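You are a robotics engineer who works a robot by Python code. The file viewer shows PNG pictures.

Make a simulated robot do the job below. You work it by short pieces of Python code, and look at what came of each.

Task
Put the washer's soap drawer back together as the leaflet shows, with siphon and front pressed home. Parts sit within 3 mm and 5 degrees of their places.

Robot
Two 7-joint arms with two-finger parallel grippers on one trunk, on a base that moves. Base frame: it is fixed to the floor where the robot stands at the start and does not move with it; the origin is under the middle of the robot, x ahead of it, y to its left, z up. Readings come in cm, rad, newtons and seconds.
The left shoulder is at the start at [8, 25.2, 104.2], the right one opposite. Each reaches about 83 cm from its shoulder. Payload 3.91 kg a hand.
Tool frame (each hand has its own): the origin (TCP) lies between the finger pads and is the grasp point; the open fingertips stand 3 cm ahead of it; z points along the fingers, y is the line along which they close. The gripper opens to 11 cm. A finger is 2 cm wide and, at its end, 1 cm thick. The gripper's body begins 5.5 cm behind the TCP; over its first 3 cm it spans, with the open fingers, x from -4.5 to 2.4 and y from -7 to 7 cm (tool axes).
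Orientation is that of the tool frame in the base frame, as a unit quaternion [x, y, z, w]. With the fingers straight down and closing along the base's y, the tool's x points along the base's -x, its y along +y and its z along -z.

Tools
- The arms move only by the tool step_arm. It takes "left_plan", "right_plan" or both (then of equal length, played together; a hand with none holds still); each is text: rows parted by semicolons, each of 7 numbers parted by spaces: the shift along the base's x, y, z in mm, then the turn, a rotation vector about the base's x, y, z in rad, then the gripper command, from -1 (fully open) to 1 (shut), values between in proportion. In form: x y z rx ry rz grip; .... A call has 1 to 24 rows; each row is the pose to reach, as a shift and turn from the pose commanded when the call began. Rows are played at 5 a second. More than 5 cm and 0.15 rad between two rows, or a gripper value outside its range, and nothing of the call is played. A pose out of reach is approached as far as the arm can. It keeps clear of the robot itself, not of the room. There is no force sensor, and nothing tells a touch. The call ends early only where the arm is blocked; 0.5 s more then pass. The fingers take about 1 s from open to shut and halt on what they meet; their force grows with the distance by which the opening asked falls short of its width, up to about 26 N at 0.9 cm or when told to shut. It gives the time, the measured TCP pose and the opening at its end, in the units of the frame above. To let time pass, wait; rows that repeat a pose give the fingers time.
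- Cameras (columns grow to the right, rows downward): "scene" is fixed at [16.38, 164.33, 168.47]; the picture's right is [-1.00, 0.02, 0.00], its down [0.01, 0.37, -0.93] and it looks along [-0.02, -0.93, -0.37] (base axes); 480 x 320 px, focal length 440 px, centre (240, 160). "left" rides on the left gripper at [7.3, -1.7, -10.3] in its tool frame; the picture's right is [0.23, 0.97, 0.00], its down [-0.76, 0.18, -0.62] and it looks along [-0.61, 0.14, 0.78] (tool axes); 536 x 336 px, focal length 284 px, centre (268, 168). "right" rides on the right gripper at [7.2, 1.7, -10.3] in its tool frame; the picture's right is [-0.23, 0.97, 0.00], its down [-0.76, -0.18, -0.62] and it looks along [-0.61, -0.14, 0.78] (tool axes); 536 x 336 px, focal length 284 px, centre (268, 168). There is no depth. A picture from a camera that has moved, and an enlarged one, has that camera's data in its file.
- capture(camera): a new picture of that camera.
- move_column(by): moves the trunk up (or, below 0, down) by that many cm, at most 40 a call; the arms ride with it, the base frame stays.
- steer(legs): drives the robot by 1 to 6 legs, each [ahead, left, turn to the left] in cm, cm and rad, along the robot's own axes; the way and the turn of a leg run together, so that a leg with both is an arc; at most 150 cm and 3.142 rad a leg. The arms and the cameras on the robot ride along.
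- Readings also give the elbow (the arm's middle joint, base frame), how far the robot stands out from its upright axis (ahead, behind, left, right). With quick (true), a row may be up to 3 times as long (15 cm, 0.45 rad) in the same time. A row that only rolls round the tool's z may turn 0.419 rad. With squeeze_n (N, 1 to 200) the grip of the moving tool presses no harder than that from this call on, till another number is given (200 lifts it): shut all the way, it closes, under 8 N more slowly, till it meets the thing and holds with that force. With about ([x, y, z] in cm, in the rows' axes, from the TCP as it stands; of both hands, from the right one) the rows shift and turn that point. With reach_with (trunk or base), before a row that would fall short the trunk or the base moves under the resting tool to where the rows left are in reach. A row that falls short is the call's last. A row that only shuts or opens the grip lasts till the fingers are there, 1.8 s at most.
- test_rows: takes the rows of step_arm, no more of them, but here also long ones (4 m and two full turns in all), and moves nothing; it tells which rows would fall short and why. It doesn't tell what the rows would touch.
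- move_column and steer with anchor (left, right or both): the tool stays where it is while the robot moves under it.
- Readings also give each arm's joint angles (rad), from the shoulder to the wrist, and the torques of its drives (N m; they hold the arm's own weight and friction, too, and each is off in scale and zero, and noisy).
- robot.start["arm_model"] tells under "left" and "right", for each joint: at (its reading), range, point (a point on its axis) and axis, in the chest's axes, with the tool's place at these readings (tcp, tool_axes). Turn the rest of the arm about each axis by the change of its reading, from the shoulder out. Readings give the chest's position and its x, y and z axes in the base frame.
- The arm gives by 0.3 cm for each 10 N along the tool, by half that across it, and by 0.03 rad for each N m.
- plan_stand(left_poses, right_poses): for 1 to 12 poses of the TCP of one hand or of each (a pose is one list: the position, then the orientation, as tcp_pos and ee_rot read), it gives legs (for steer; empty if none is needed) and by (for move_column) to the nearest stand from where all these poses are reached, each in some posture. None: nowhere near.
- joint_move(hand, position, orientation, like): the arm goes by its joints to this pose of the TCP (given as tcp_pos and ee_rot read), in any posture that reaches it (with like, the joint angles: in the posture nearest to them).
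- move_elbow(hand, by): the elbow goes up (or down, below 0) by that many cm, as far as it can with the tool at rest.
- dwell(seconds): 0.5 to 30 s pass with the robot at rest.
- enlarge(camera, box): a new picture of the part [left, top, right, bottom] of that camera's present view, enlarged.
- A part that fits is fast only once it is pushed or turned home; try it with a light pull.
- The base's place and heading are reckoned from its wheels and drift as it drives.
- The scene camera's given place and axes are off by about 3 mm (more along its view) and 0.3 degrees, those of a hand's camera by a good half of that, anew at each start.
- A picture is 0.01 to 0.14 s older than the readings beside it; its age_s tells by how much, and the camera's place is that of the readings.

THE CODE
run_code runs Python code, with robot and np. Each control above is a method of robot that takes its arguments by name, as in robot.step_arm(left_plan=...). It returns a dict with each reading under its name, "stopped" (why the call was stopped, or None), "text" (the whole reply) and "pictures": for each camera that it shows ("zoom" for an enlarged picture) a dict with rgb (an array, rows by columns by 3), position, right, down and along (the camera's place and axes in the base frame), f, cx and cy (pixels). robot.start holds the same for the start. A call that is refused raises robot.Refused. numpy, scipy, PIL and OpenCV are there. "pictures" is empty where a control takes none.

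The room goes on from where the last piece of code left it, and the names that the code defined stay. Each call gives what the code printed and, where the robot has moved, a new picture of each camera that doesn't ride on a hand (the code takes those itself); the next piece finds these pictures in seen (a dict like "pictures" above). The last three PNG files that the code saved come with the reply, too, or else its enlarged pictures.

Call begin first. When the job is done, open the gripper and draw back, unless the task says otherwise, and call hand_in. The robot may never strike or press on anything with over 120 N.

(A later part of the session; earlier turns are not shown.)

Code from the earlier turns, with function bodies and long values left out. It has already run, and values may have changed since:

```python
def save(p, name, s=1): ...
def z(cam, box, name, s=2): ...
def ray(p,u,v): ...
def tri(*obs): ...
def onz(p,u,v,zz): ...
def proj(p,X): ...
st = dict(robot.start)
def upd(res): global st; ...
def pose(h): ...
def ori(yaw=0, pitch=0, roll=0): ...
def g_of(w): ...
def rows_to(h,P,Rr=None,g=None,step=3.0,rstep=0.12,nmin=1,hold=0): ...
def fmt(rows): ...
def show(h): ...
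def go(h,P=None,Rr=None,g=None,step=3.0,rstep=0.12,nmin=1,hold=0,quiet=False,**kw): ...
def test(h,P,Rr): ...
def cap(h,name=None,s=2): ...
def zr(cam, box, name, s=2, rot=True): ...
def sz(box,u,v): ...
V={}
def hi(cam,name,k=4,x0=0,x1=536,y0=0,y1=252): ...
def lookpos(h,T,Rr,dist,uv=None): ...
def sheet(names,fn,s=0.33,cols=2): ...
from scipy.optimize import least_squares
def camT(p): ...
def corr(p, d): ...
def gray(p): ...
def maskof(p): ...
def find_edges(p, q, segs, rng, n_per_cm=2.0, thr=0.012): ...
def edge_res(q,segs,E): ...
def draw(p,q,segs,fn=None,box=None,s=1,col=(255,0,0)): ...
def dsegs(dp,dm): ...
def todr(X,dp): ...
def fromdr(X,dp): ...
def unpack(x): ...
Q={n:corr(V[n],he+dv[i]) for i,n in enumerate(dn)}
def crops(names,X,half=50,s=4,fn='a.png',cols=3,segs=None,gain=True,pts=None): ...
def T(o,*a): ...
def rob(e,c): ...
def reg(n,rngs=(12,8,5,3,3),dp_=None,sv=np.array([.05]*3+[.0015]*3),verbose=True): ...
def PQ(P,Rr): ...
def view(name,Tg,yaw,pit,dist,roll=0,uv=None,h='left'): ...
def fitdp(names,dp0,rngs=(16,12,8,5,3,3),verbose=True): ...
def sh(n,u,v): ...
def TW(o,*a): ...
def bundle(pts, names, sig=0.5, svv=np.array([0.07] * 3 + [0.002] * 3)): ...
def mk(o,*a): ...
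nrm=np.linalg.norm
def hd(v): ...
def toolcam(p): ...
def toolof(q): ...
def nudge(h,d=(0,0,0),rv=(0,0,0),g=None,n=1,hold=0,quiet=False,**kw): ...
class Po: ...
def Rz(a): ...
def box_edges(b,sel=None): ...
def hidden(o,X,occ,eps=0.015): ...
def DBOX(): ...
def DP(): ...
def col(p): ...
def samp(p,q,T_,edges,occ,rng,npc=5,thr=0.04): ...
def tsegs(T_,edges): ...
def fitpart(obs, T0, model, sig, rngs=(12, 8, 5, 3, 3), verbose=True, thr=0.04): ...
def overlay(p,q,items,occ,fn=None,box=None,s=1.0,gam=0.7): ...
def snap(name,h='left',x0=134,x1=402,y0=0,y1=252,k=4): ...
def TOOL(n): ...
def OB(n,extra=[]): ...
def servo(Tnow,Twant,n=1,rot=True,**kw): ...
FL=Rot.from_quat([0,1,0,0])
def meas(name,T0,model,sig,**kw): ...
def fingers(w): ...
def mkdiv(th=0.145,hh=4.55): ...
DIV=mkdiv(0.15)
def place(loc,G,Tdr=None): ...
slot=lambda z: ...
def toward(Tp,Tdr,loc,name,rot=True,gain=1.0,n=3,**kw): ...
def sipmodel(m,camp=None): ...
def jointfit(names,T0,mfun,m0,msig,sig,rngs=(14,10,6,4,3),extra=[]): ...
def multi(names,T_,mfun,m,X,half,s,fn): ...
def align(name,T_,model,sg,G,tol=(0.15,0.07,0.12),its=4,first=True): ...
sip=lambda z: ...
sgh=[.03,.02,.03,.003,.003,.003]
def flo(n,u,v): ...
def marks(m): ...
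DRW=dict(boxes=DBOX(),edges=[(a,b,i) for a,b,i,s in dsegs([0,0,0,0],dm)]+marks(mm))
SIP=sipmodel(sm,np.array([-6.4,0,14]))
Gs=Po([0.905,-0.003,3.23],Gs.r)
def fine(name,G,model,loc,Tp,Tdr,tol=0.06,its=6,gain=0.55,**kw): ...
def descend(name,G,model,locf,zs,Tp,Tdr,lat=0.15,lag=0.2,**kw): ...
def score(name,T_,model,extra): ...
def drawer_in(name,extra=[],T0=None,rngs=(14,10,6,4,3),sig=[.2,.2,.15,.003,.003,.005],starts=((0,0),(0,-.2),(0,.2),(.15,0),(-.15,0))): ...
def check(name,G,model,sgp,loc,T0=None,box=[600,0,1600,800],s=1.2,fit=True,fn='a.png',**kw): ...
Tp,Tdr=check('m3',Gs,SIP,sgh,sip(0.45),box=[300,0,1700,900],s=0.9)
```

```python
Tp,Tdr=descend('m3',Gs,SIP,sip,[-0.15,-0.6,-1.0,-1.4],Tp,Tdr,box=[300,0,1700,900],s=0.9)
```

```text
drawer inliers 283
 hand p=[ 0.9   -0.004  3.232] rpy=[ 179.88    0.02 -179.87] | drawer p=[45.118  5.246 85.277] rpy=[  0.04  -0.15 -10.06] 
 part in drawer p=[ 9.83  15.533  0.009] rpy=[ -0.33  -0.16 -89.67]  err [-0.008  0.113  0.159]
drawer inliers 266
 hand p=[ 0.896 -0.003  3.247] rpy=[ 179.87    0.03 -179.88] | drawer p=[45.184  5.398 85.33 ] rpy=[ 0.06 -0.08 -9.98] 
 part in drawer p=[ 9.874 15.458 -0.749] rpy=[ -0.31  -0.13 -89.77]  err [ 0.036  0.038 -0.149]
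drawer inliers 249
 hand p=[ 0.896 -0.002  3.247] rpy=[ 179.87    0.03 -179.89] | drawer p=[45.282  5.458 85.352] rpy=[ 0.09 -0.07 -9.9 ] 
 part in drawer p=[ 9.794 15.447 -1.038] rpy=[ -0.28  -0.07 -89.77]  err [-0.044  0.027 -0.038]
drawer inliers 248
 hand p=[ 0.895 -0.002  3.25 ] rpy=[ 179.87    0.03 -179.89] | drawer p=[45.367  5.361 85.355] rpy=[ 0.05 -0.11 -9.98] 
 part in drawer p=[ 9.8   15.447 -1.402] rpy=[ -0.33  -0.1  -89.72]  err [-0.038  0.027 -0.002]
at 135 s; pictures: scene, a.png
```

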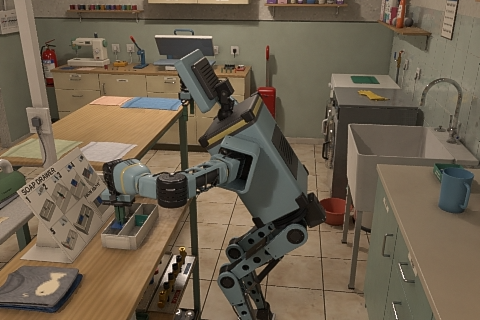

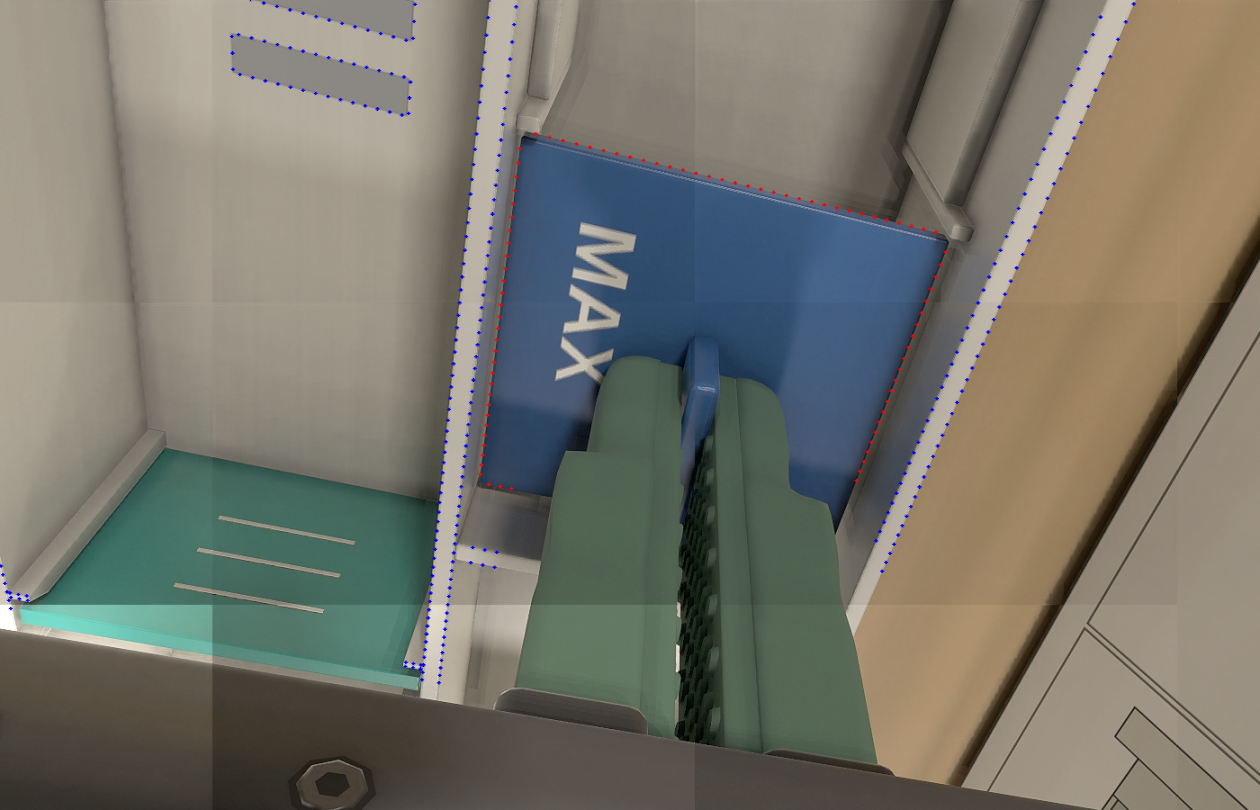

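```python
cz=(Tdr.inv()*Tp).p[2]
for k in range(4):
    nudge('left',(0,0,-0.25),n=3,quiet=True); cz-=0.25
    print('commanded',round(cz,2),st['left_tcp_pos'],st['left_joint torques'])
    Tp,Tdr=check('m4',Gs,SIP,[.05,.02,.15,.01,.01,.005],sip(cz),box=[300,0,1700,900],s=0.9)
```

```text
commanded -1.65 [57.36, 18.0, 87.11] [13.49, -2.56, 9.26, 0.06, 0.36, 0.03, 0.2]
drawer inliers 249
 hand p=[ 0.891 -0.001  3.26 ] rpy=[ 179.83    0.17 -179.87] | drawer p=[45.248  5.267 85.245] rpy=[  0.01  -0.14 -10.1 ] 
 part in drawer p=[ 9.831 15.475 -1.595] rpy=[ -0.28  -0.11 -89.69]  err [-0.007  0.055  0.057]
commanded -1.9 [57.36, 18.0, 87.11] [11.14, -1.0, 7.34, -0.34, -0.09, -0.04, 0.19]
drawer inliers 251
 hand p=[ 0.891 -0.001  3.261] rpy=[ 179.83    0.17 -179.87] | drawer p=[45.242  5.273 85.253] rpy=[ -0.01  -0.15 -10.12] 
 part in drawer p=[ 9.83  15.475 -1.595] rpy=[ -0.28  -0.12 -89.69]  err [-0.008  0.055  0.307]
commanded -2.15 [57.36, 18.0, 87.11] [9.58, -1.25, 6.28, -0.01, 0.18, 0.3, 0.17]
drawer inliers 252
 hand p=[ 0.89  -0.003  3.261] rpy=[ 179.8     0.17 -179.89] | drawer p=[45.247  5.259 85.236] rpy=[  0.03  -0.14 -10.1 ] 
 part in drawer p=[ 9.83  15.475 -1.597] rpy=[ -0.24  -0.15 -89.71]  err [-0.008  0.055  0.555]
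commanded -2.4 [57.36, 18.0, 87.11] [7.63, -1.69, 4.29, 0.69, 0.1, 0.41, 0.29]
drawer inliers 254
 hand p=[ 0.89  -0.005  3.263] rpy=[ 179.76    0.17 -179.88] | drawer p=[45.235  5.369 85.256] rpy=[  0.05  -0.18 -10.  ] 
 part in drawer p=[ 9.829 15.474 -1.598] rpy=[ -0.18  -0.14 -89.7 ]  err [-0.009  0.054  0.804]
at 138 s; pictures: scene, a.png
```

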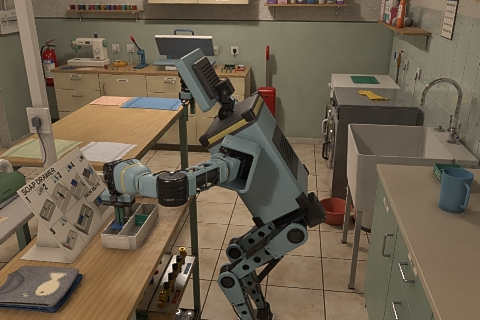

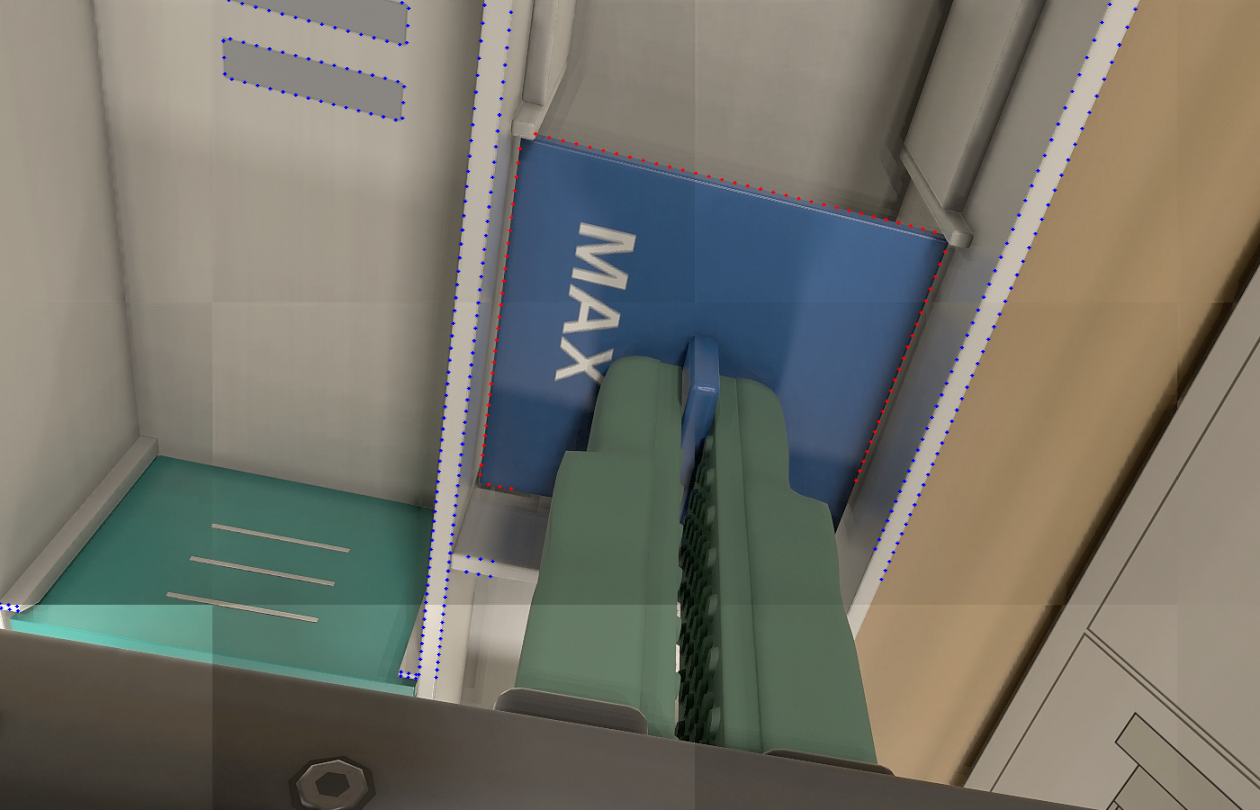

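```python
for k in range(2):
    nudge('left',(0,0,-0.25),n=3,quiet=True); cz-=0.25
    print('commanded',round(cz,2),st['left_tcp_pos'],st['left_joint torques'])
    Tp,Tdr=check('m4',Gs,SIP,[.05,.02,.15,.01,.01,.005],sip(cz),box=[300,0,1700,900],s=0.6)
nudge('left',(0,0,-1.6-cz),n=5,quiet=True); cz=-1.6
print('commanded',round(cz,2),st['left_tcp_pos'],st['left_joint torques'])
Tp,Tdr=check('m5',Gs,SIP,[.05,.02,.15,.01,.01,.005],sip(cz),box=[300,0,1700,900],s=0.6)
```

```text
commanded -2.65 [57.36, 17.99, 87.1] [3.74, -3.13, 2.46, 1.07, 0.28, 1.33, 0.28]
drawer inliers 256
 hand p=[ 0.89  -0.007  3.265] rpy=[ 179.73    0.16 -179.87] | drawer p=[45.232  5.37  85.254] rpy=[  0.05  -0.18 -10.  ] 
 part in drawer p=[ 9.831 15.47  -1.602] rpy=[ -0.16  -0.09 -89.68]  err [-0.007  0.05   1.051]
commanded -2.9 [57.36, 17.98, 87.1] [1.01, -2.96, 0.64, 1.42, 0.34, 1.66, 0.25]
drawer inliers 254
 hand p=[ 0.889 -0.009  3.266] rpy=[ 179.69    0.14 -179.87] | drawer p=[45.238  5.325 85.378] rpy=[  0.02  -0.13 -10.1 ] 
 part in drawer p=[ 9.833 15.472 -1.603] rpy=[ -0.12  -0.1  -89.67]  err [-0.005  0.052  1.299]
commanded -1.6 [57.37, 17.98, 87.11] [14.25, -1.44, 9.73, 0.6, 0.3, -0.23, 0.28]
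drawer inliers 249
 hand p=[ 0.891 -0.002  3.258] rpy=[ 179.81    0.16 -179.87] | drawer p=[45.175  5.307 85.463] rpy=[  0.04  -0.08 -10.11] 
 part in drawer p=[ 9.832 15.475 -1.595] rpy=[ -0.3   -0.15 -89.7 ]  err [-0.006  0.055  0.005]
at 141 s; pictures: scene, a.png
```

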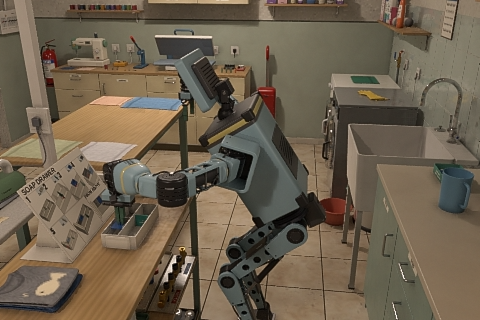

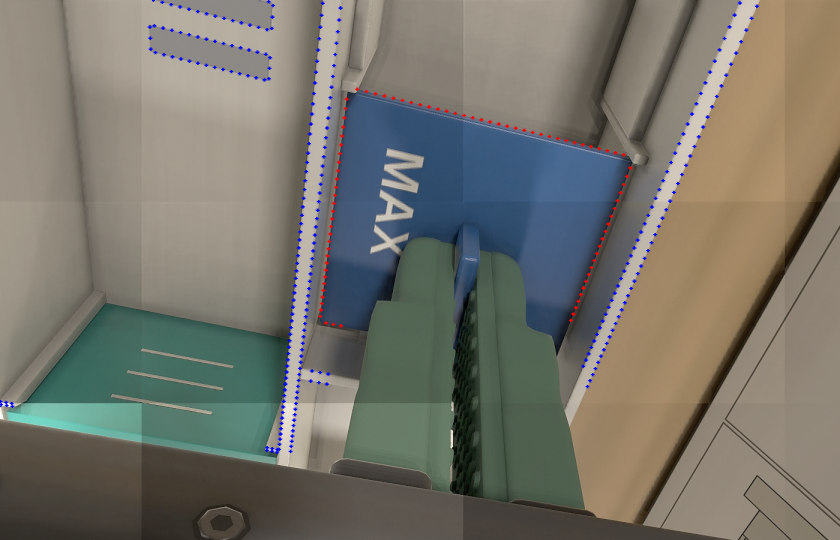

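```python
zA=z('scene',[95,195,170,255],'b.png',2)
for k in range(2):
    nudge('left',(0,0,0.2),n=3,quiet=True); cz+=0.2
    print('commanded',round(cz,2),st['left_tcp_pos'],st['left_joint torques'])
    Tp,Tdr=check('m5',Gs,SIP,[.05,.02,.15,.01,.01,.005],sip(cz),box=[300,0,1700,900],s=0.6,sig=[.2,.2,.3,.02,.02,.01])
zB=z('scene',[95,195,170,255],'c.png',2)
```

```text
commanded -1.4 [57.54, 18.05, 87.29] [16.24, -2.42, 10.3, 0.09, 0.36, -0.19, 0.21]
drawer inliers 247
 hand p=[0.892 0.001 3.255] rpy=[ 179.86    0.16 -179.87] | drawer p=[45.223  5.428 85.403] rpy=[ -0.07  -0.33 -10.  ] 
 part in drawer p=[ 9.834 15.473 -1.592] rpy=[ -0.44  -0.09 -89.71]  err [-0.004  0.053 -0.192]
commanded -1.2 [57.45, 18.08, 87.3] [15.89, -1.78, 10.23, 0.43, 0.38, -0.21, 0.25]
drawer inliers 247
 hand p=[0.892 0.003 3.256] rpy=[ 179.89    0.16 -179.86] | drawer p=[45.194  5.405 85.535] rpy=[ -0.03  -0.49 -10.08] 
 part in drawer p=[ 9.834 15.473 -1.592] rpy=[ -0.49  -0.1  -89.72]  err [-0.004  0.053 -0.392]
at 142 s; pictures: scene, b.png, a.png, c.png
```

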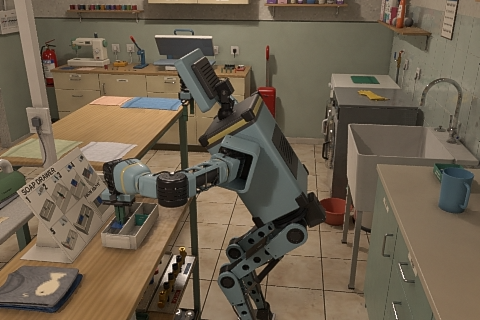

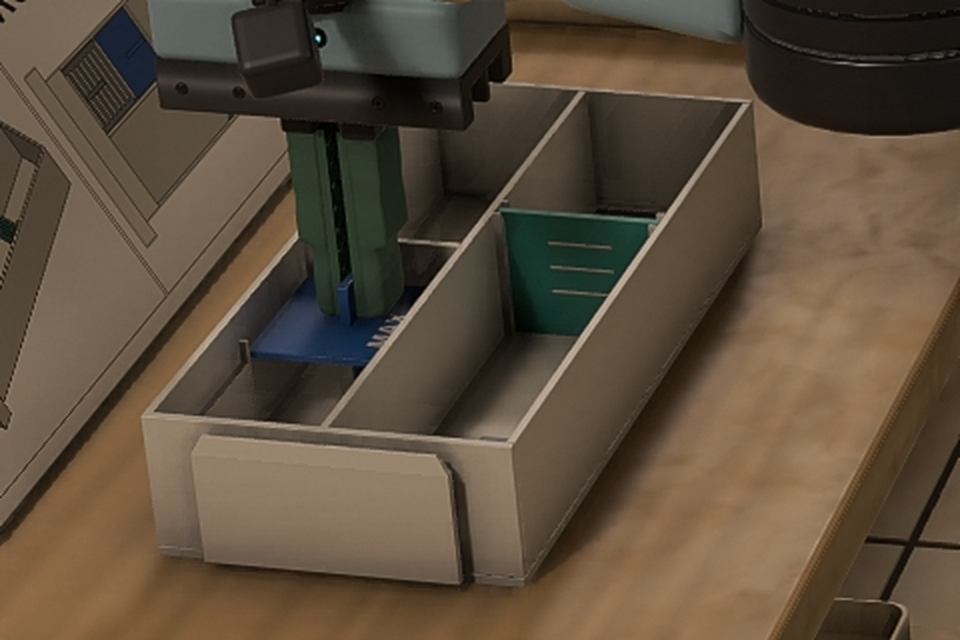

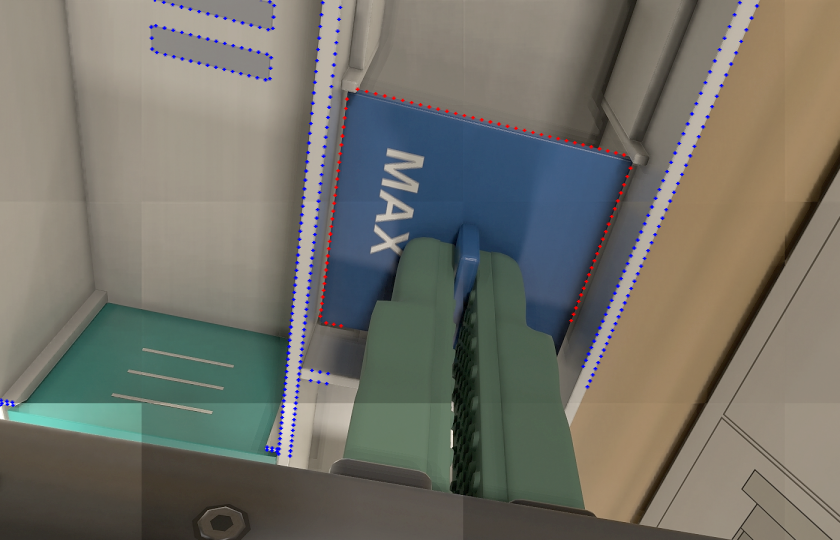

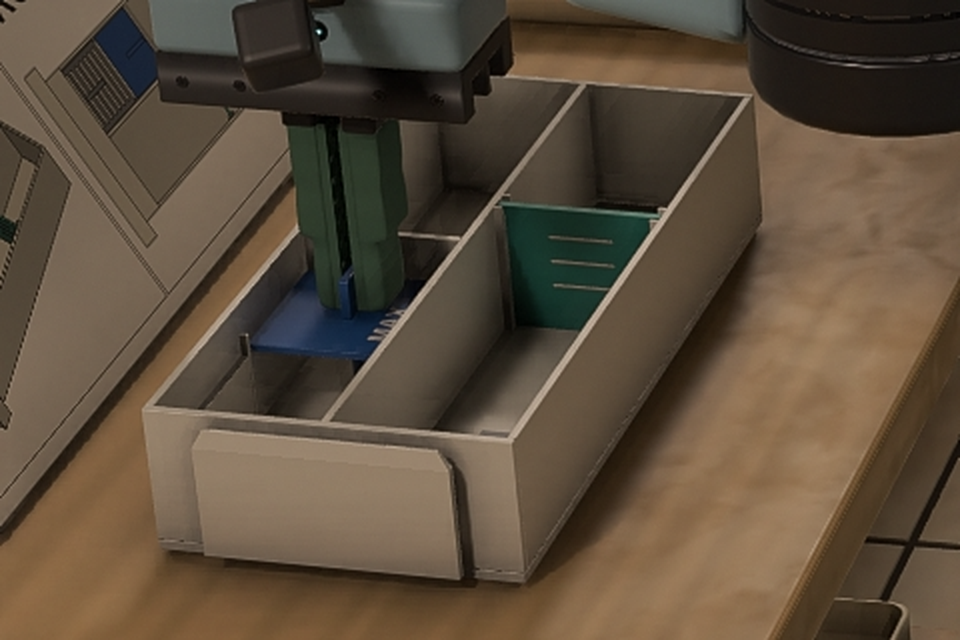

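```python
nudge('left',(0,0,-0.5),n=5)
nudge('left',g=g_of(1.8),hold=4)
nudge('left',(0,0,4),n=6)
nudge('left',(0,0,6),n=3)
snap('n1',x0=0,x1=536)
Tdr=drawer_in('n1'); print(Tdr)
Tp=fitpart([OB('n1',[(Tdr,DRW['boxes'])])],Tdr*sip(-1.6),SIP,[.1,.1,.2,.01,.01,.01],rngs=(6,4,3)); print('siphon',Tdr.inv()*Tp)
Tq=fitpart([OB('n1',[(Tdr,DRW['boxes'])])],Tdr*slot(0),DIV,[.03,.03,.3,.005,.01,.005],rngs=(8,6,4,3)); print('divider',Tdr.inv()*Tq)
overlay(V['n1'],Q['n1'],[(Tp,SIP,(255,0,0)),(Tq,DIV,(255,0,0)),(Tdr,DRW,(0,0,255))],OB('n1')[2]+[(Tdr,DRW['boxes'])],'a.png',[400,0,1500,800],1.1);
```

```text
left pos [57.5  18.14 87.  ] z [ 0.  0. -1.] y [ 0.986 -0.165  0.   ] w 0.26 t 143.6
left pos [57.49 18.15 87.  ] z [ 0.  0. -1.] y [ 0.986 -0.165  0.   ] w 1.79 t 145.0
left pos [57.5  17.91 90.84] z [ 0.  0. -1.] y [ 0.986 -0.165  0.   ] w 1.79 t 146.6
left pos [57.51 17.94 96.86] z [ 0.  0. -1.] y [ 0.986 -0.165  0.   ] w 1.79 t 147.6
drawer inliers 471
p=[45.316  5.422 85.386] rpy=[-0.05 -0.05 -9.94]
fit [(99, 0.08)] dx [-0.027 -0.012  0.016] [-0.1  -0.04  0.27] sd [0.01  0.007 0.039] [0.49 0.44 0.16]
siphon p=[ 9.826 15.447 -1.584] rpy=[ -0.1   -0.04 -89.73]
fit [(97, 0.49)] dx [-0.004  0.004 -0.027] [-0.04 -0.23 -0.04] sd [0.017 0.026 0.048] [0.27 0.31 0.19]
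divider p=[ 3.421  9.591 -0.027] rpy=[-0.04 -0.23 -0.04]
at 148 s; pictures: scene, a.png
```

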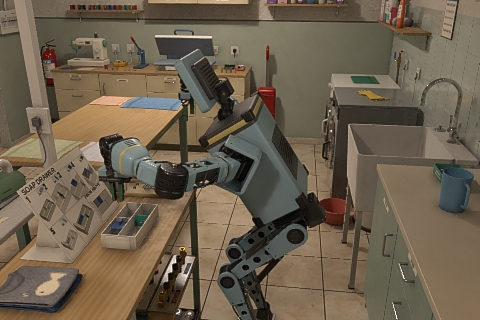

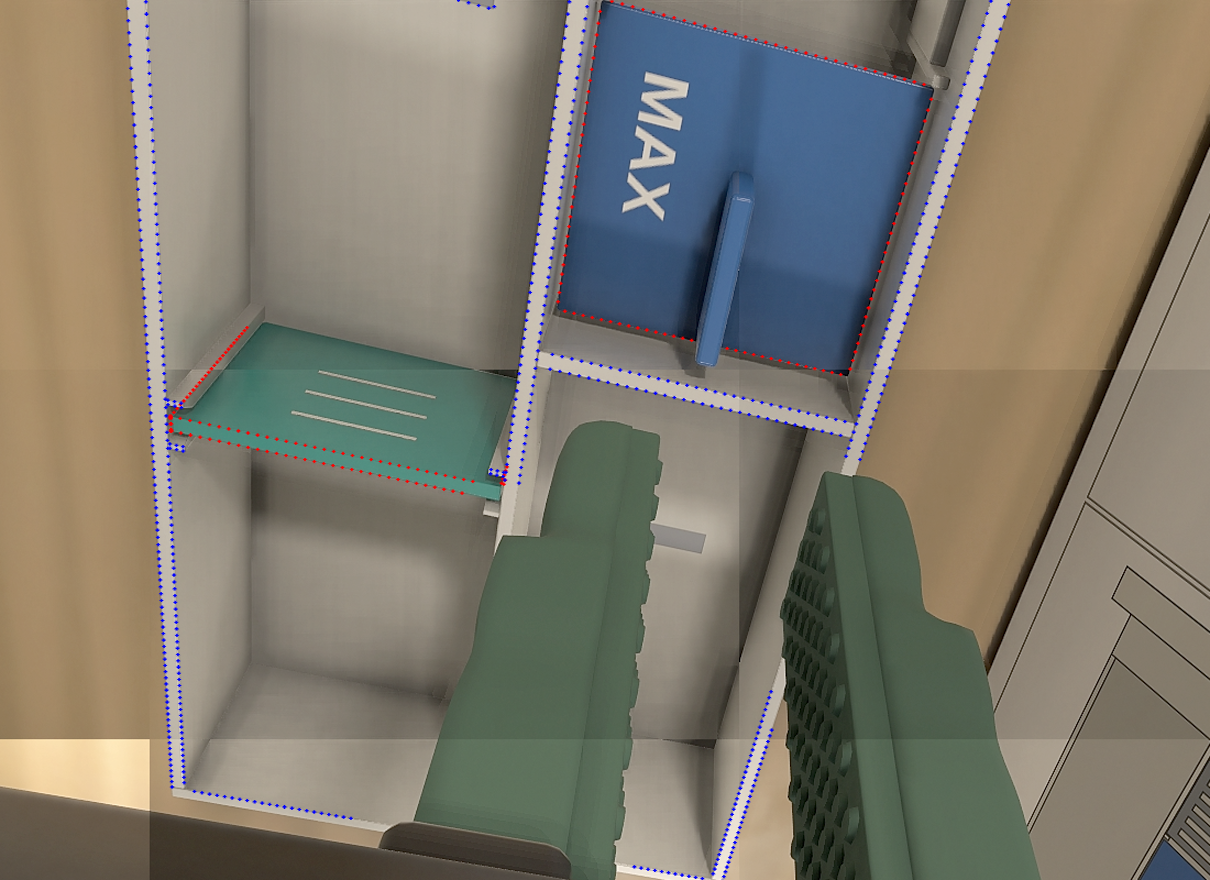

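```python
dp=np.array([45.28,5.41,85.32,np.radians(-9.96)])
def grmodel(m,camp=None):
    a,b,th=m
    pb=((-a/2,-b/2,-th),(a/2,b/2,0)); tb=((-1.52,-0.21,0),(1.52,0.21,1.62)); E=[]
    for ax,s,h in((0,1,a/2),(0,-1,a/2),(1,1,b/2),(1,-1,b/2)):
        o=(b if ax==0 else a)/2-0.15
        zz=-th+0.02 if (camp is not None and s*camp[ax]>h) else -0.02
        A=np.zeros(3);B=np.zeros(3);A[ax]=B[ax]=s*h;A[1-ax]=-o;B[1-ax]=o;A[2]=B[2]=zz; ins=np.zeros(3); ins[ax]=-s
        E.append((A,B,ins,np.array([-1,0,1])/2**.5))
    return dict(edges=E,boxes=[pb,tb])
Tg0=Po([52.88,-21.38,81.2],Rz(-8.25))
V['g1']['w']=1.96
Tg,gm=jointfit(['t1','t2','t3','t4','f1'],Tg0,grmodel,[6.42,5.84,0.3],np.array([.2,.2,.05]),np.array([.3,.3,.3,.01,.01,.03]))
multi(['t1','t2','t3','f1'],Tg,grmodel,gm,Tg.p,200,1.4,'b.png')
Gg0=Po([0,0,3.3],FL).inv()
Wt=Po(Tg.p,Rz(-8.25))*Gg0.inv(); print(Wt)
go('left',[Wt.p[0],Wt.p[1],97],Wt.r)
go('left',Wt.p+[0,0,6],Wt.r,g=g_of(2.2))
go('left',Wt.p+[0,0,2.2],Wt.r,step=1.0)
GR=grmodel(gm,np.array([-7.3,-1.5,14]))
snap('p1'); T1=fitpart([OB('p1')],Po(Tg.p,Rz(-8.25)),GR,[.2,.2,.2,.003,.003,.02],rngs=(16,12,8,5,3,3)); print(TOOL('p1').inv()*T1)
overlay(V['p1'],Q['p1'],[(T1,GR,(255,0,0))],OB('p1')[2],'a.png',[100,0,1000,800],1.0);
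```

```text
t1 108 0.21; t2 113 0.17; t3 114 0.19; t4 110 0.21; f1 114 0.16; 
 p=[ 52.899 -21.342  81.22 ] rpy=[-0.26  0.03 -8.33] [6.42  5.864 0.238]
p=[ 52.899 -21.342  84.52 ] rpy=[180.     0.   171.75]
left pos [ 52.73 -21.05  97.33] z [ 0.     0.002 -1.   ] y [0.138 0.99  0.002] w 1.79 t 150.9
left pos [ 53.33 -21.62  90.18] z [-0.002  0.002 -1.   ] y [0.148 0.989 0.002] w 2.21 t 152.0
left pos [ 52.51 -21.18  86.68] z [-0.002  0.004 -1.   ] y [0.148 0.989 0.004] w 2.21 t 153.1
fit [(70, 0.27)] dx [ 0.24  -0.053 -0.013] [0.01 0.11 0.15] sd [0.01  0.007 0.026] [0.17 0.15 0.17]
p=[-0.641  0.011  5.545] rpy=[179.75  -0.03 179.63]
at 153 s; pictures: scene, b.png, a.png
```

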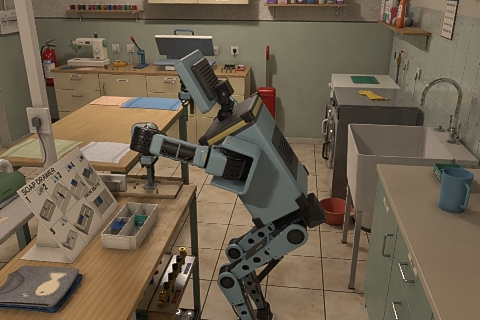

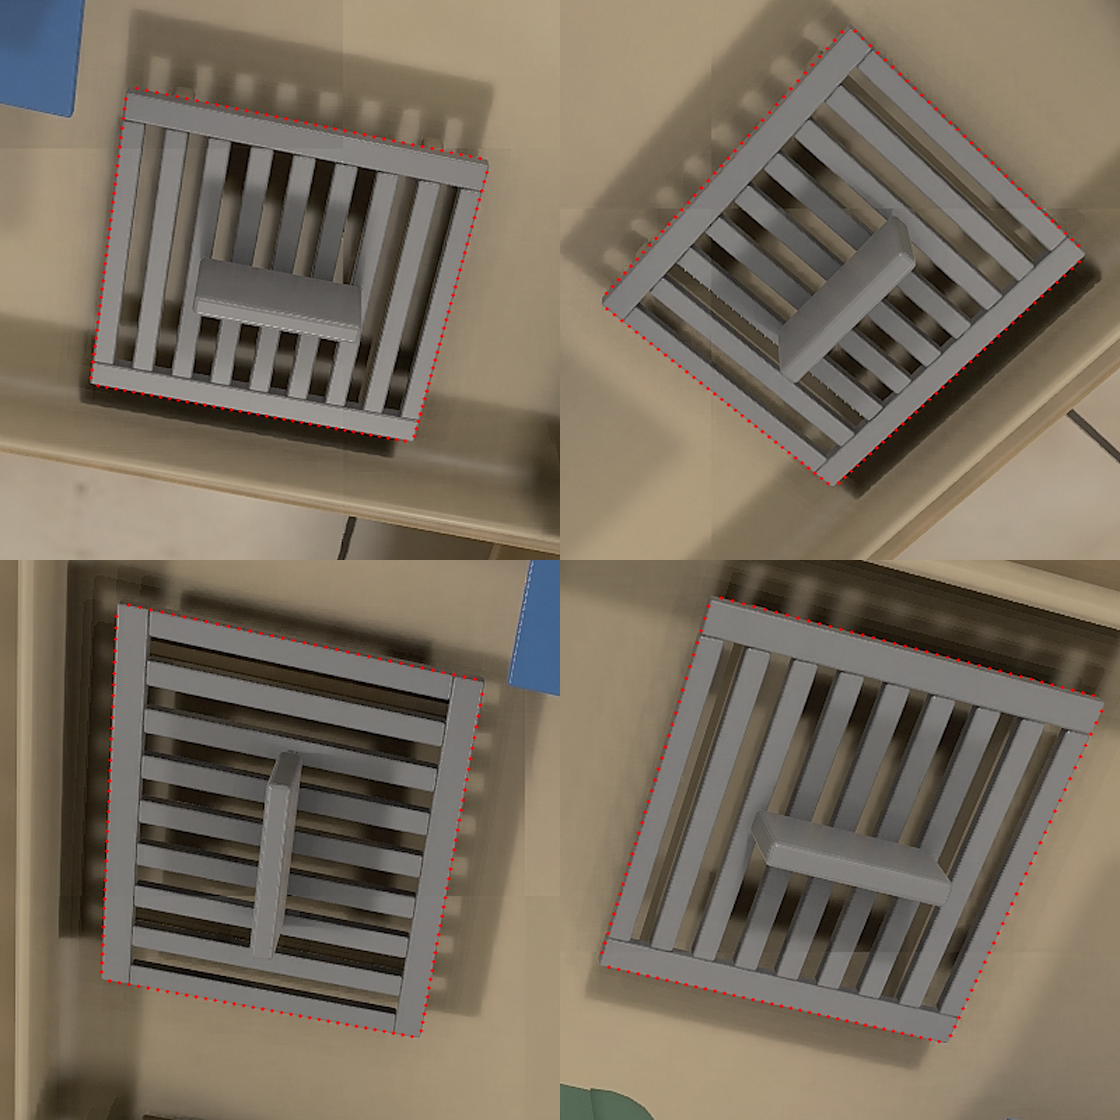

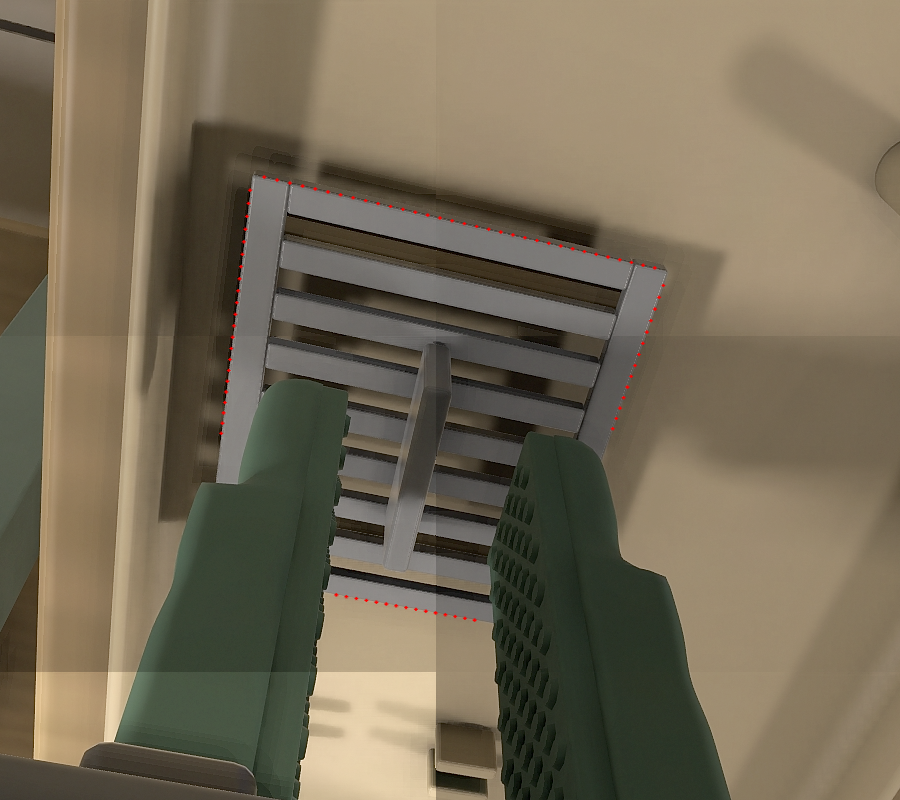

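```python
GR=grmodel([6.42,5.85,0.3],None)
T1=fitpart([OB('p1')],T1,GR,[.2,.2,.2,.003,.003,.02]); print(TOOL('p1').inv()*T1)
T1=align('p1',T1,GR,[.2,.2,.2,.002,.002,.02],Po([0,0,4.6],FL),tol=(0.15,0.15,0.3),its=2)
T1=align('p1',T1,GR,[.2,.2,.2,.002,.002,.02],Po([0,0,3.27],FL),tol=(0.15,0.07,0.1))
overlay(V['p1'],Q['p1'],[(T1,GR,(255,0,0))],OB('p1')[2],'a.png',[100,0,1000,800],1.0);
```

```text
fit [(70, 0.2)] dx [-0.078 -0.007  0.081] [ 0.01 -0.09  0.01] sd [0.01  0.007 0.025] [0.17 0.15 0.16]
p=[-0.563  0.004  5.464] rpy=[179.75   0.06 179.62]
in tool p=[ 0.016 -0.073  4.668] rpy=[179.83   0.06 179.61]
in tool p=[ 0.026 -0.022  3.261] rpy=[179.87   0.04 179.63]
at 155 s; pictures: scene, a.png
```

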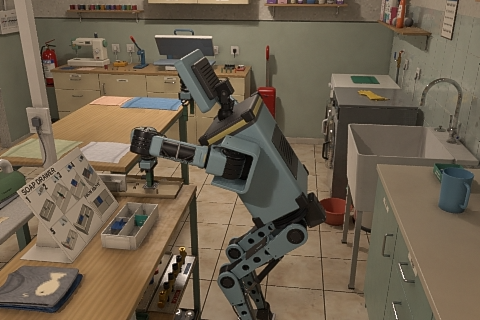

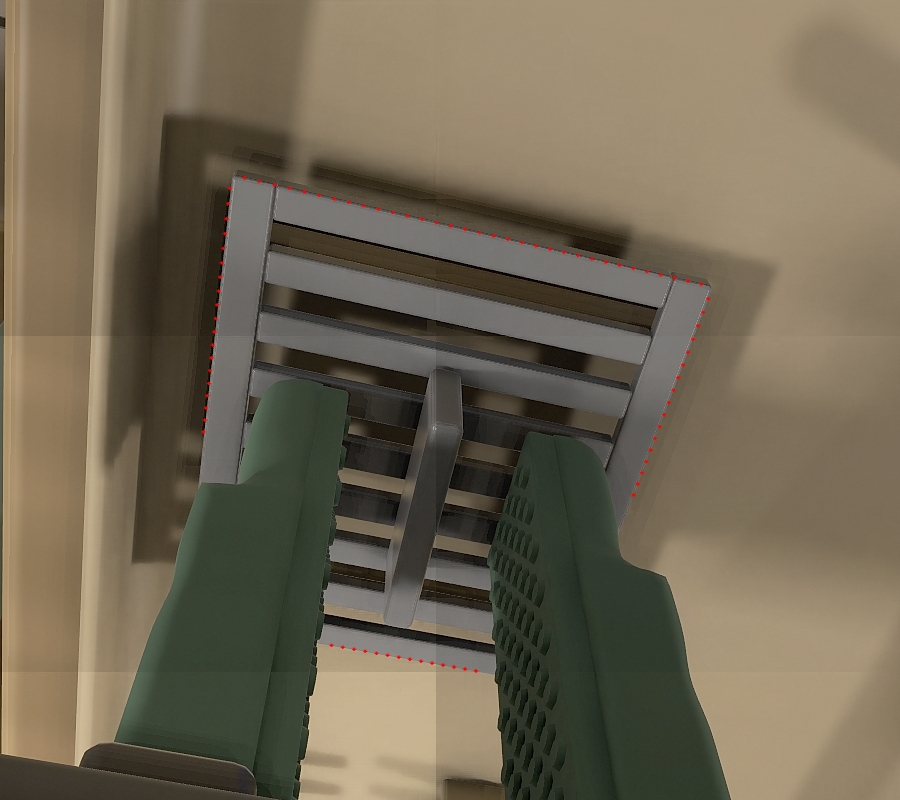

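```python
nudge('left',g=g_of(0.9),hold=2)
nudge('left',g=1.0,hold=3)
snap('p2'); T2=fitpart([OB('p2')],T1,GR,[.05,.1,.05,.005,.005,.02]); print(TOOL('p2').inv()*T2)
nudge('left',(0,0,1.5),n=4)
nudge('left',(0,0,5),n=4)
snap('p3'); T3=fitpart([OB('p3')],TOOL('p3')*TOOL('p2').inv()*T2,GR,[.1,.1,.1,.01,.01,.02]); Gg=TOOL('p3').inv()*T3; print(Gg)
overlay(V['p3'],Q['p3'],[(T3,GR,(255,0,0))],OB('p3')[2],'a.png',[250,100,900,700],1.8);
```

```text
left pos [ 53.   -21.48  84.55] z [-0.002 -0.006 -1.   ] y [ 0.15   0.989 -0.006] w 0.99 t 155.7
left pos [ 53.   -21.48  84.56] z [-0.002 -0.006 -1.   ] y [ 0.15   0.989 -0.006] w 0.29 t 156.9
fit [(76, 0.22)] dx [ 0.192  0.007 -0.013] [-0.06  0.02 -0.21] sd [0.008 0.005 0.019] [0.26 0.25 0.12]
p=[-0.035 -0.009  3.197] rpy=[-179.7     0.12  179.99]
left pos [ 53.18 -21.39  85.97] z [ 0.001 -0.008 -1.   ] y [ 0.152  0.988 -0.008] w 0.29 t 158.0
left pos [ 53.03 -21.37  91.  ] z [ 0.001 -0.008 -1.   ] y [ 0.15   0.989 -0.008] w 0.29 t 159.3
fit [(70, 0.1)] dx [-0.039  0.003 -0.058] [-0.23  0.13 -0.18] sd [0.01  0.006 0.026] [0.47 0.5  0.13]
p=[ 0.003 -0.006  3.255] rpy=[-179.93   -0.01 -179.84]
at 159 s; pictures: scene, a.png
```

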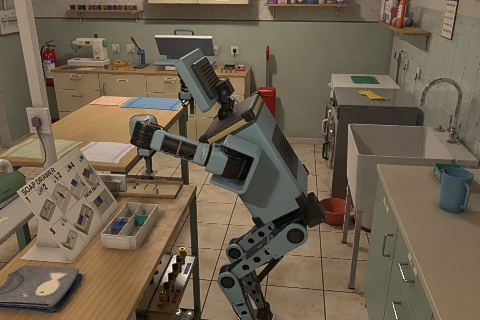

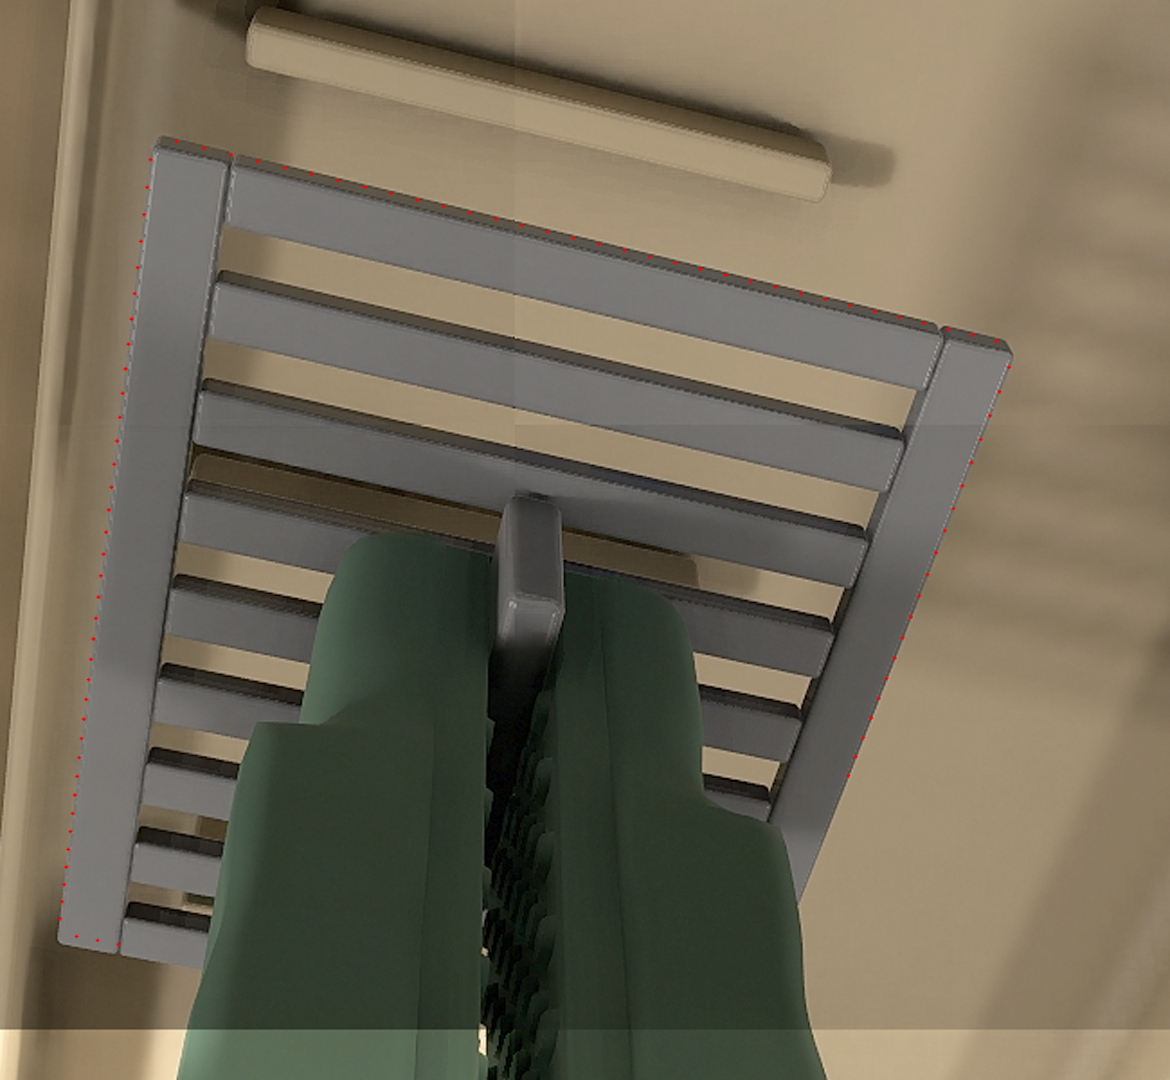

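```python
def grm2(m):
    a,b,th,bw=m; pit=(a-bw)/8; E=[]; pol=np.array([-1,0,1])/2**.5
    for s in(-1,1): E.append((np.array([-a/2+.1,s*b/2,-.02]),np.array([a/2-.1,s*b/2,-.02]),np.array([0,-s*1.,0]),pol))
    for i in range(9):
        x0=-a/2+i*pit; yy=b/2-(0.1 if i in(0,) else 0.65); y2=b/2-(0.1 if i==8 else 0.65)
        E.append((np.array([x0+bw,-y2,-.02]),np.array([x0+bw,y2,-.02]),np.array([-1.,0,0]),pol))
        if i<8: E.append((np.array([x0,-yy,-th+.02]),np.array([x0,yy,-th+.02]),np.array([1.,0,0]),np.array([-1,-.5,0])/1.1))
    return dict(edges=E,boxes=[((-1.52,-0.21,0),(1.52,0.21,1.62))])
m=np.array([6.42,5.85,0.3,0.4]); x=np.zeros(6); T0=TOOL('p3')*Po([-0.04,-0.008,3.22],Gg.r); p,q,occ=OB('p3')
for rng in(8,5,3,3):
    M=grm2(m); E=samp(p,q,T0.d(x),M['edges'],occ+[(T0.d(x),M['boxes'])],rng)
    s=least_squares(lambda v:np.r_[rob(edge_res(q,tsegs(T0.d(v[:6]),grm2(v[6:])['edges']),E),1),v[:6]/[.1,.1,.1,.01,.01,.02],(v[6:]-[6.42,5.85,.3,.4])/[.02,.01,.02,.05]],np.r_[x,m],x_scale='jac'); x,m=s.x[:6],s.x[6:]
T3=T0.d(x); Gg=TOOL('p3').inv()*T3; print(Gg,m,len(E),np.median(np.abs(edge_res(q,tsegs(T3,grm2(m)['edges']),E))))
GR2=grm2(m); gm2=m
overlay(V['p3'],Q['p3'],[(T3,GR2,(255,0,0))],OB('p3')[2],'a.png',[250,100,900,700],1.8);
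```

```text
p=[-0.058 -0.005  3.227] rpy=[ 179.8     0.16 -179.83] [6.434 5.846 0.299 0.377] 208 0.12177392581266133
at 159 s; pictures: a.png
```

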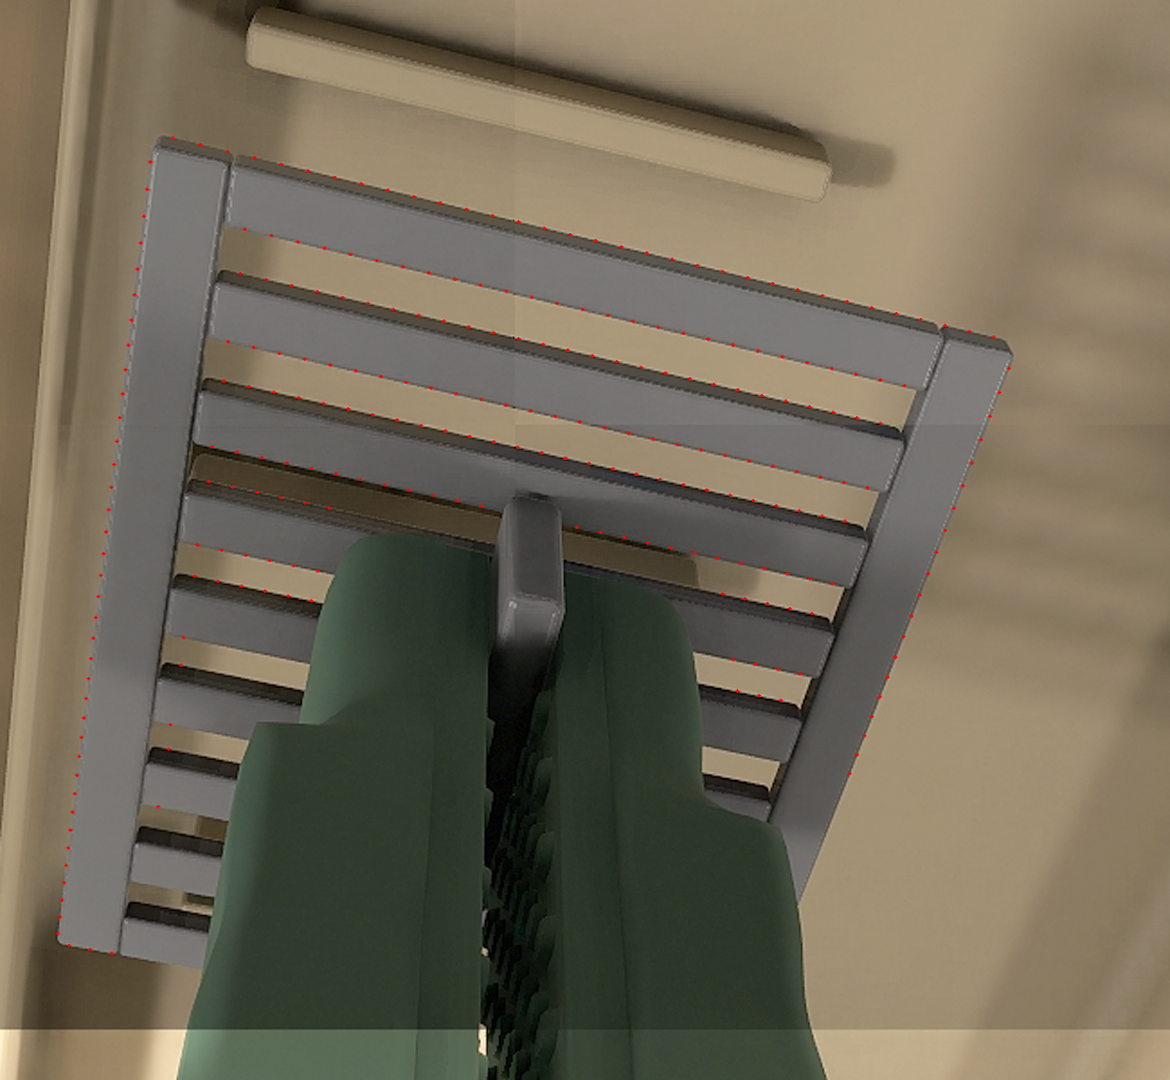

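```python
GR3=dict(edges=[(e[0],e[1]) for e in GR2['edges']],boxes=GR2['boxes']+[((-3.2,-2.9,-0.05),(3.2,2.9,-0.0))])
gri=lambda z,dy=0: Po([9.836,21.67+dy,z],Rz(-90))
Wt=place(gri(1.8,-0.2),Gg); print(Wt)
nudge('left',(0,0,6))
go('left',[Wt.p[0]-3,Wt.p[1]-3,97],Wt.r)
go('left',[Wt.p[0],Wt.p[1],94],Wt.r,step=1.5); upd(robot.dwell(seconds=0.5))
go('left',Wt.p,Wt.r,step=1)
Tp,Tdr=check('q1',Gg,GR3,sgh,gri(1.8,-0.2),box=[300,0,1700,900],s=0.9)
```

```text
p=[58.683 24.904 90.347] rpy=[179.8   -0.16  80.21]
left pos [ 53.13 -21.25  97.01] z [ 0.  0. -1.] y [0.152 0.988 0.   ] w 0.29 t 160.1
left pos [55.65 21.82 97.12] z [ 0.002  0.004 -1.   ] y [ 0.987 -0.163  0.001] w 0.29 t 163.5
left pos [58.56 24.91 93.94] z [ 0.004  0.001 -1.   ] y [ 0.985 -0.173  0.004] w 0.29 t 164.8
left pos [58.87 24.8  90.39] z [ 0.006 -0.    -1.   ] y [ 0.985 -0.17   0.006] w 0.29 t 166.5
drawer inliers 355
 hand p=[-0.053 -0.005  3.215] rpy=[ 179.83    0.13 -179.83] | drawer p=[45.423  5.319 85.387] rpy=[-0.13 -0.03 -9.9 ] 
 part in drawer p=[10.082 21.448  1.857] rpy=[  0.15   0.   -90.08]  err [ 0.246 -0.022  0.057]
at 166 s; pictures: scene, a.png
```

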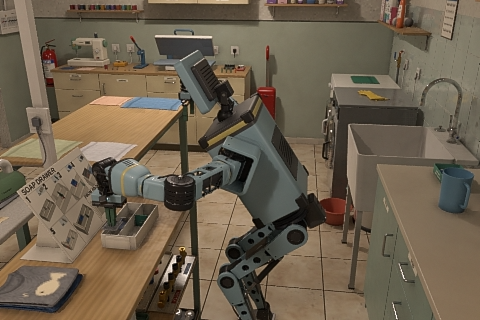

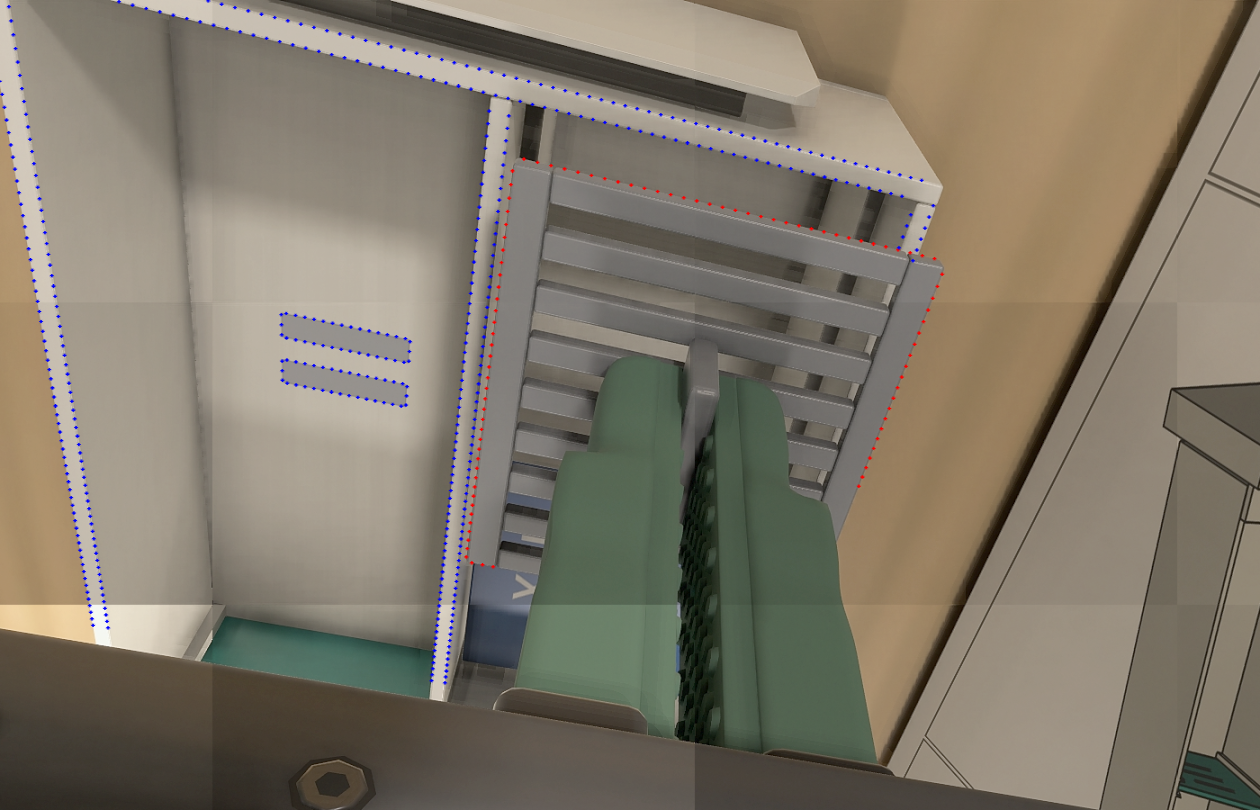

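```python
dp=np.array([45.33,5.37,85.34,np.radians(-9.93)])
kw=dict(box=[700,50,1500,700],s=1.3)
toward(Tp,Tdr,gri(1.0,-0.2),'q1',rot=False,n=4,gain=0.8)
Tp,Tdr=check('q1',Gg,GR3,sgh,gri(1.0,-0.2),**kw)
toward(Tp,Tdr,gri(0.55,-0.2),'q1',rot=False,n=3,gain=0.6)
Tp,Tdr=check('q1',Gg,GR3,sgh,gri(0.55,-0.2),**kw)
def finex(name,G,model,loc,Tp,Tdr,tol=(0.035,0.12),its=8,gain=0.55,**kw):
    for it in range(its):
        rel=Tdr.inv()*Tp; err=rel.p-loc.p
        if np.all(np.abs(err[:2])<tol): break
        d=Tdr.r.apply([-err[0]*gain,-err[1]*gain,0]); print('nudge',d)
        nudge('left',d,n=2,quiet=True)
        Tp,Tdr=check(name,G,model,sgh,loc,**kw)
    return Tp,Tdr
Tp,Tdr=finex('q1',Gg,GR3,gri(0.55,-0.2),Tp,Tdr,**kw)
```

```text
move [-0.19   0.05  -0.857] [0. 0. 0.]
drawer inliers 327
 hand p=[-0.043 -0.043  3.181] rpy=[ 179.84    0.11 -179.79] | drawer p=[45.356  5.308 85.142] rpy=[-0.09 -0.06 -9.9 ] 
 part in drawer p=[ 9.904 21.464  1.042] rpy=[  0.23   0.03 -90.12]  err [ 0.068 -0.006  0.042]
move [-0.039  0.01  -0.492] [0. 0. 0.]
drawer inliers 295
 hand p=[-0.041 -0.025  3.173] rpy=[ 179.85    0.12 -179.8 ] | drawer p=[45.377  5.298 85.277] rpy=[-0.06 -0.31 -9.9 ] 
 part in drawer p=[ 9.794 21.474  0.384] rpy=[ -0.1   -0.03 -90.13]  err [-0.042  0.004 -0.166]
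nudge [ 0.023 -0.006  0.   ]
drawer inliers 304
 hand p=[-0.04  -0.027  3.171] rpy=[ 179.85    0.12 -179.8 ] | drawer p=[45.28   5.397 85.353] rpy=[-0.08 -0.29 -9.89] 
 part in drawer p=[ 9.8   21.485  0.435] rpy=[ -0.04  -0.05 -90.12]  err [-0.036  0.015 -0.115]
nudge [ 0.018 -0.012  0.   ]
drawer inliers 305
 hand p=[-0.043 -0.024  3.178] rpy=[ 179.83    0.14 -179.76] | drawer p=[45.276  5.399 85.326] rpy=[-0.09 -0.25 -9.9 ] 
 part in drawer p=[ 9.805 21.483  0.473] rpy=[ -0.03  -0.06 -90.15]  err [-0.031  0.013 -0.077]
at 170 s; pictures: scene, a.png
```

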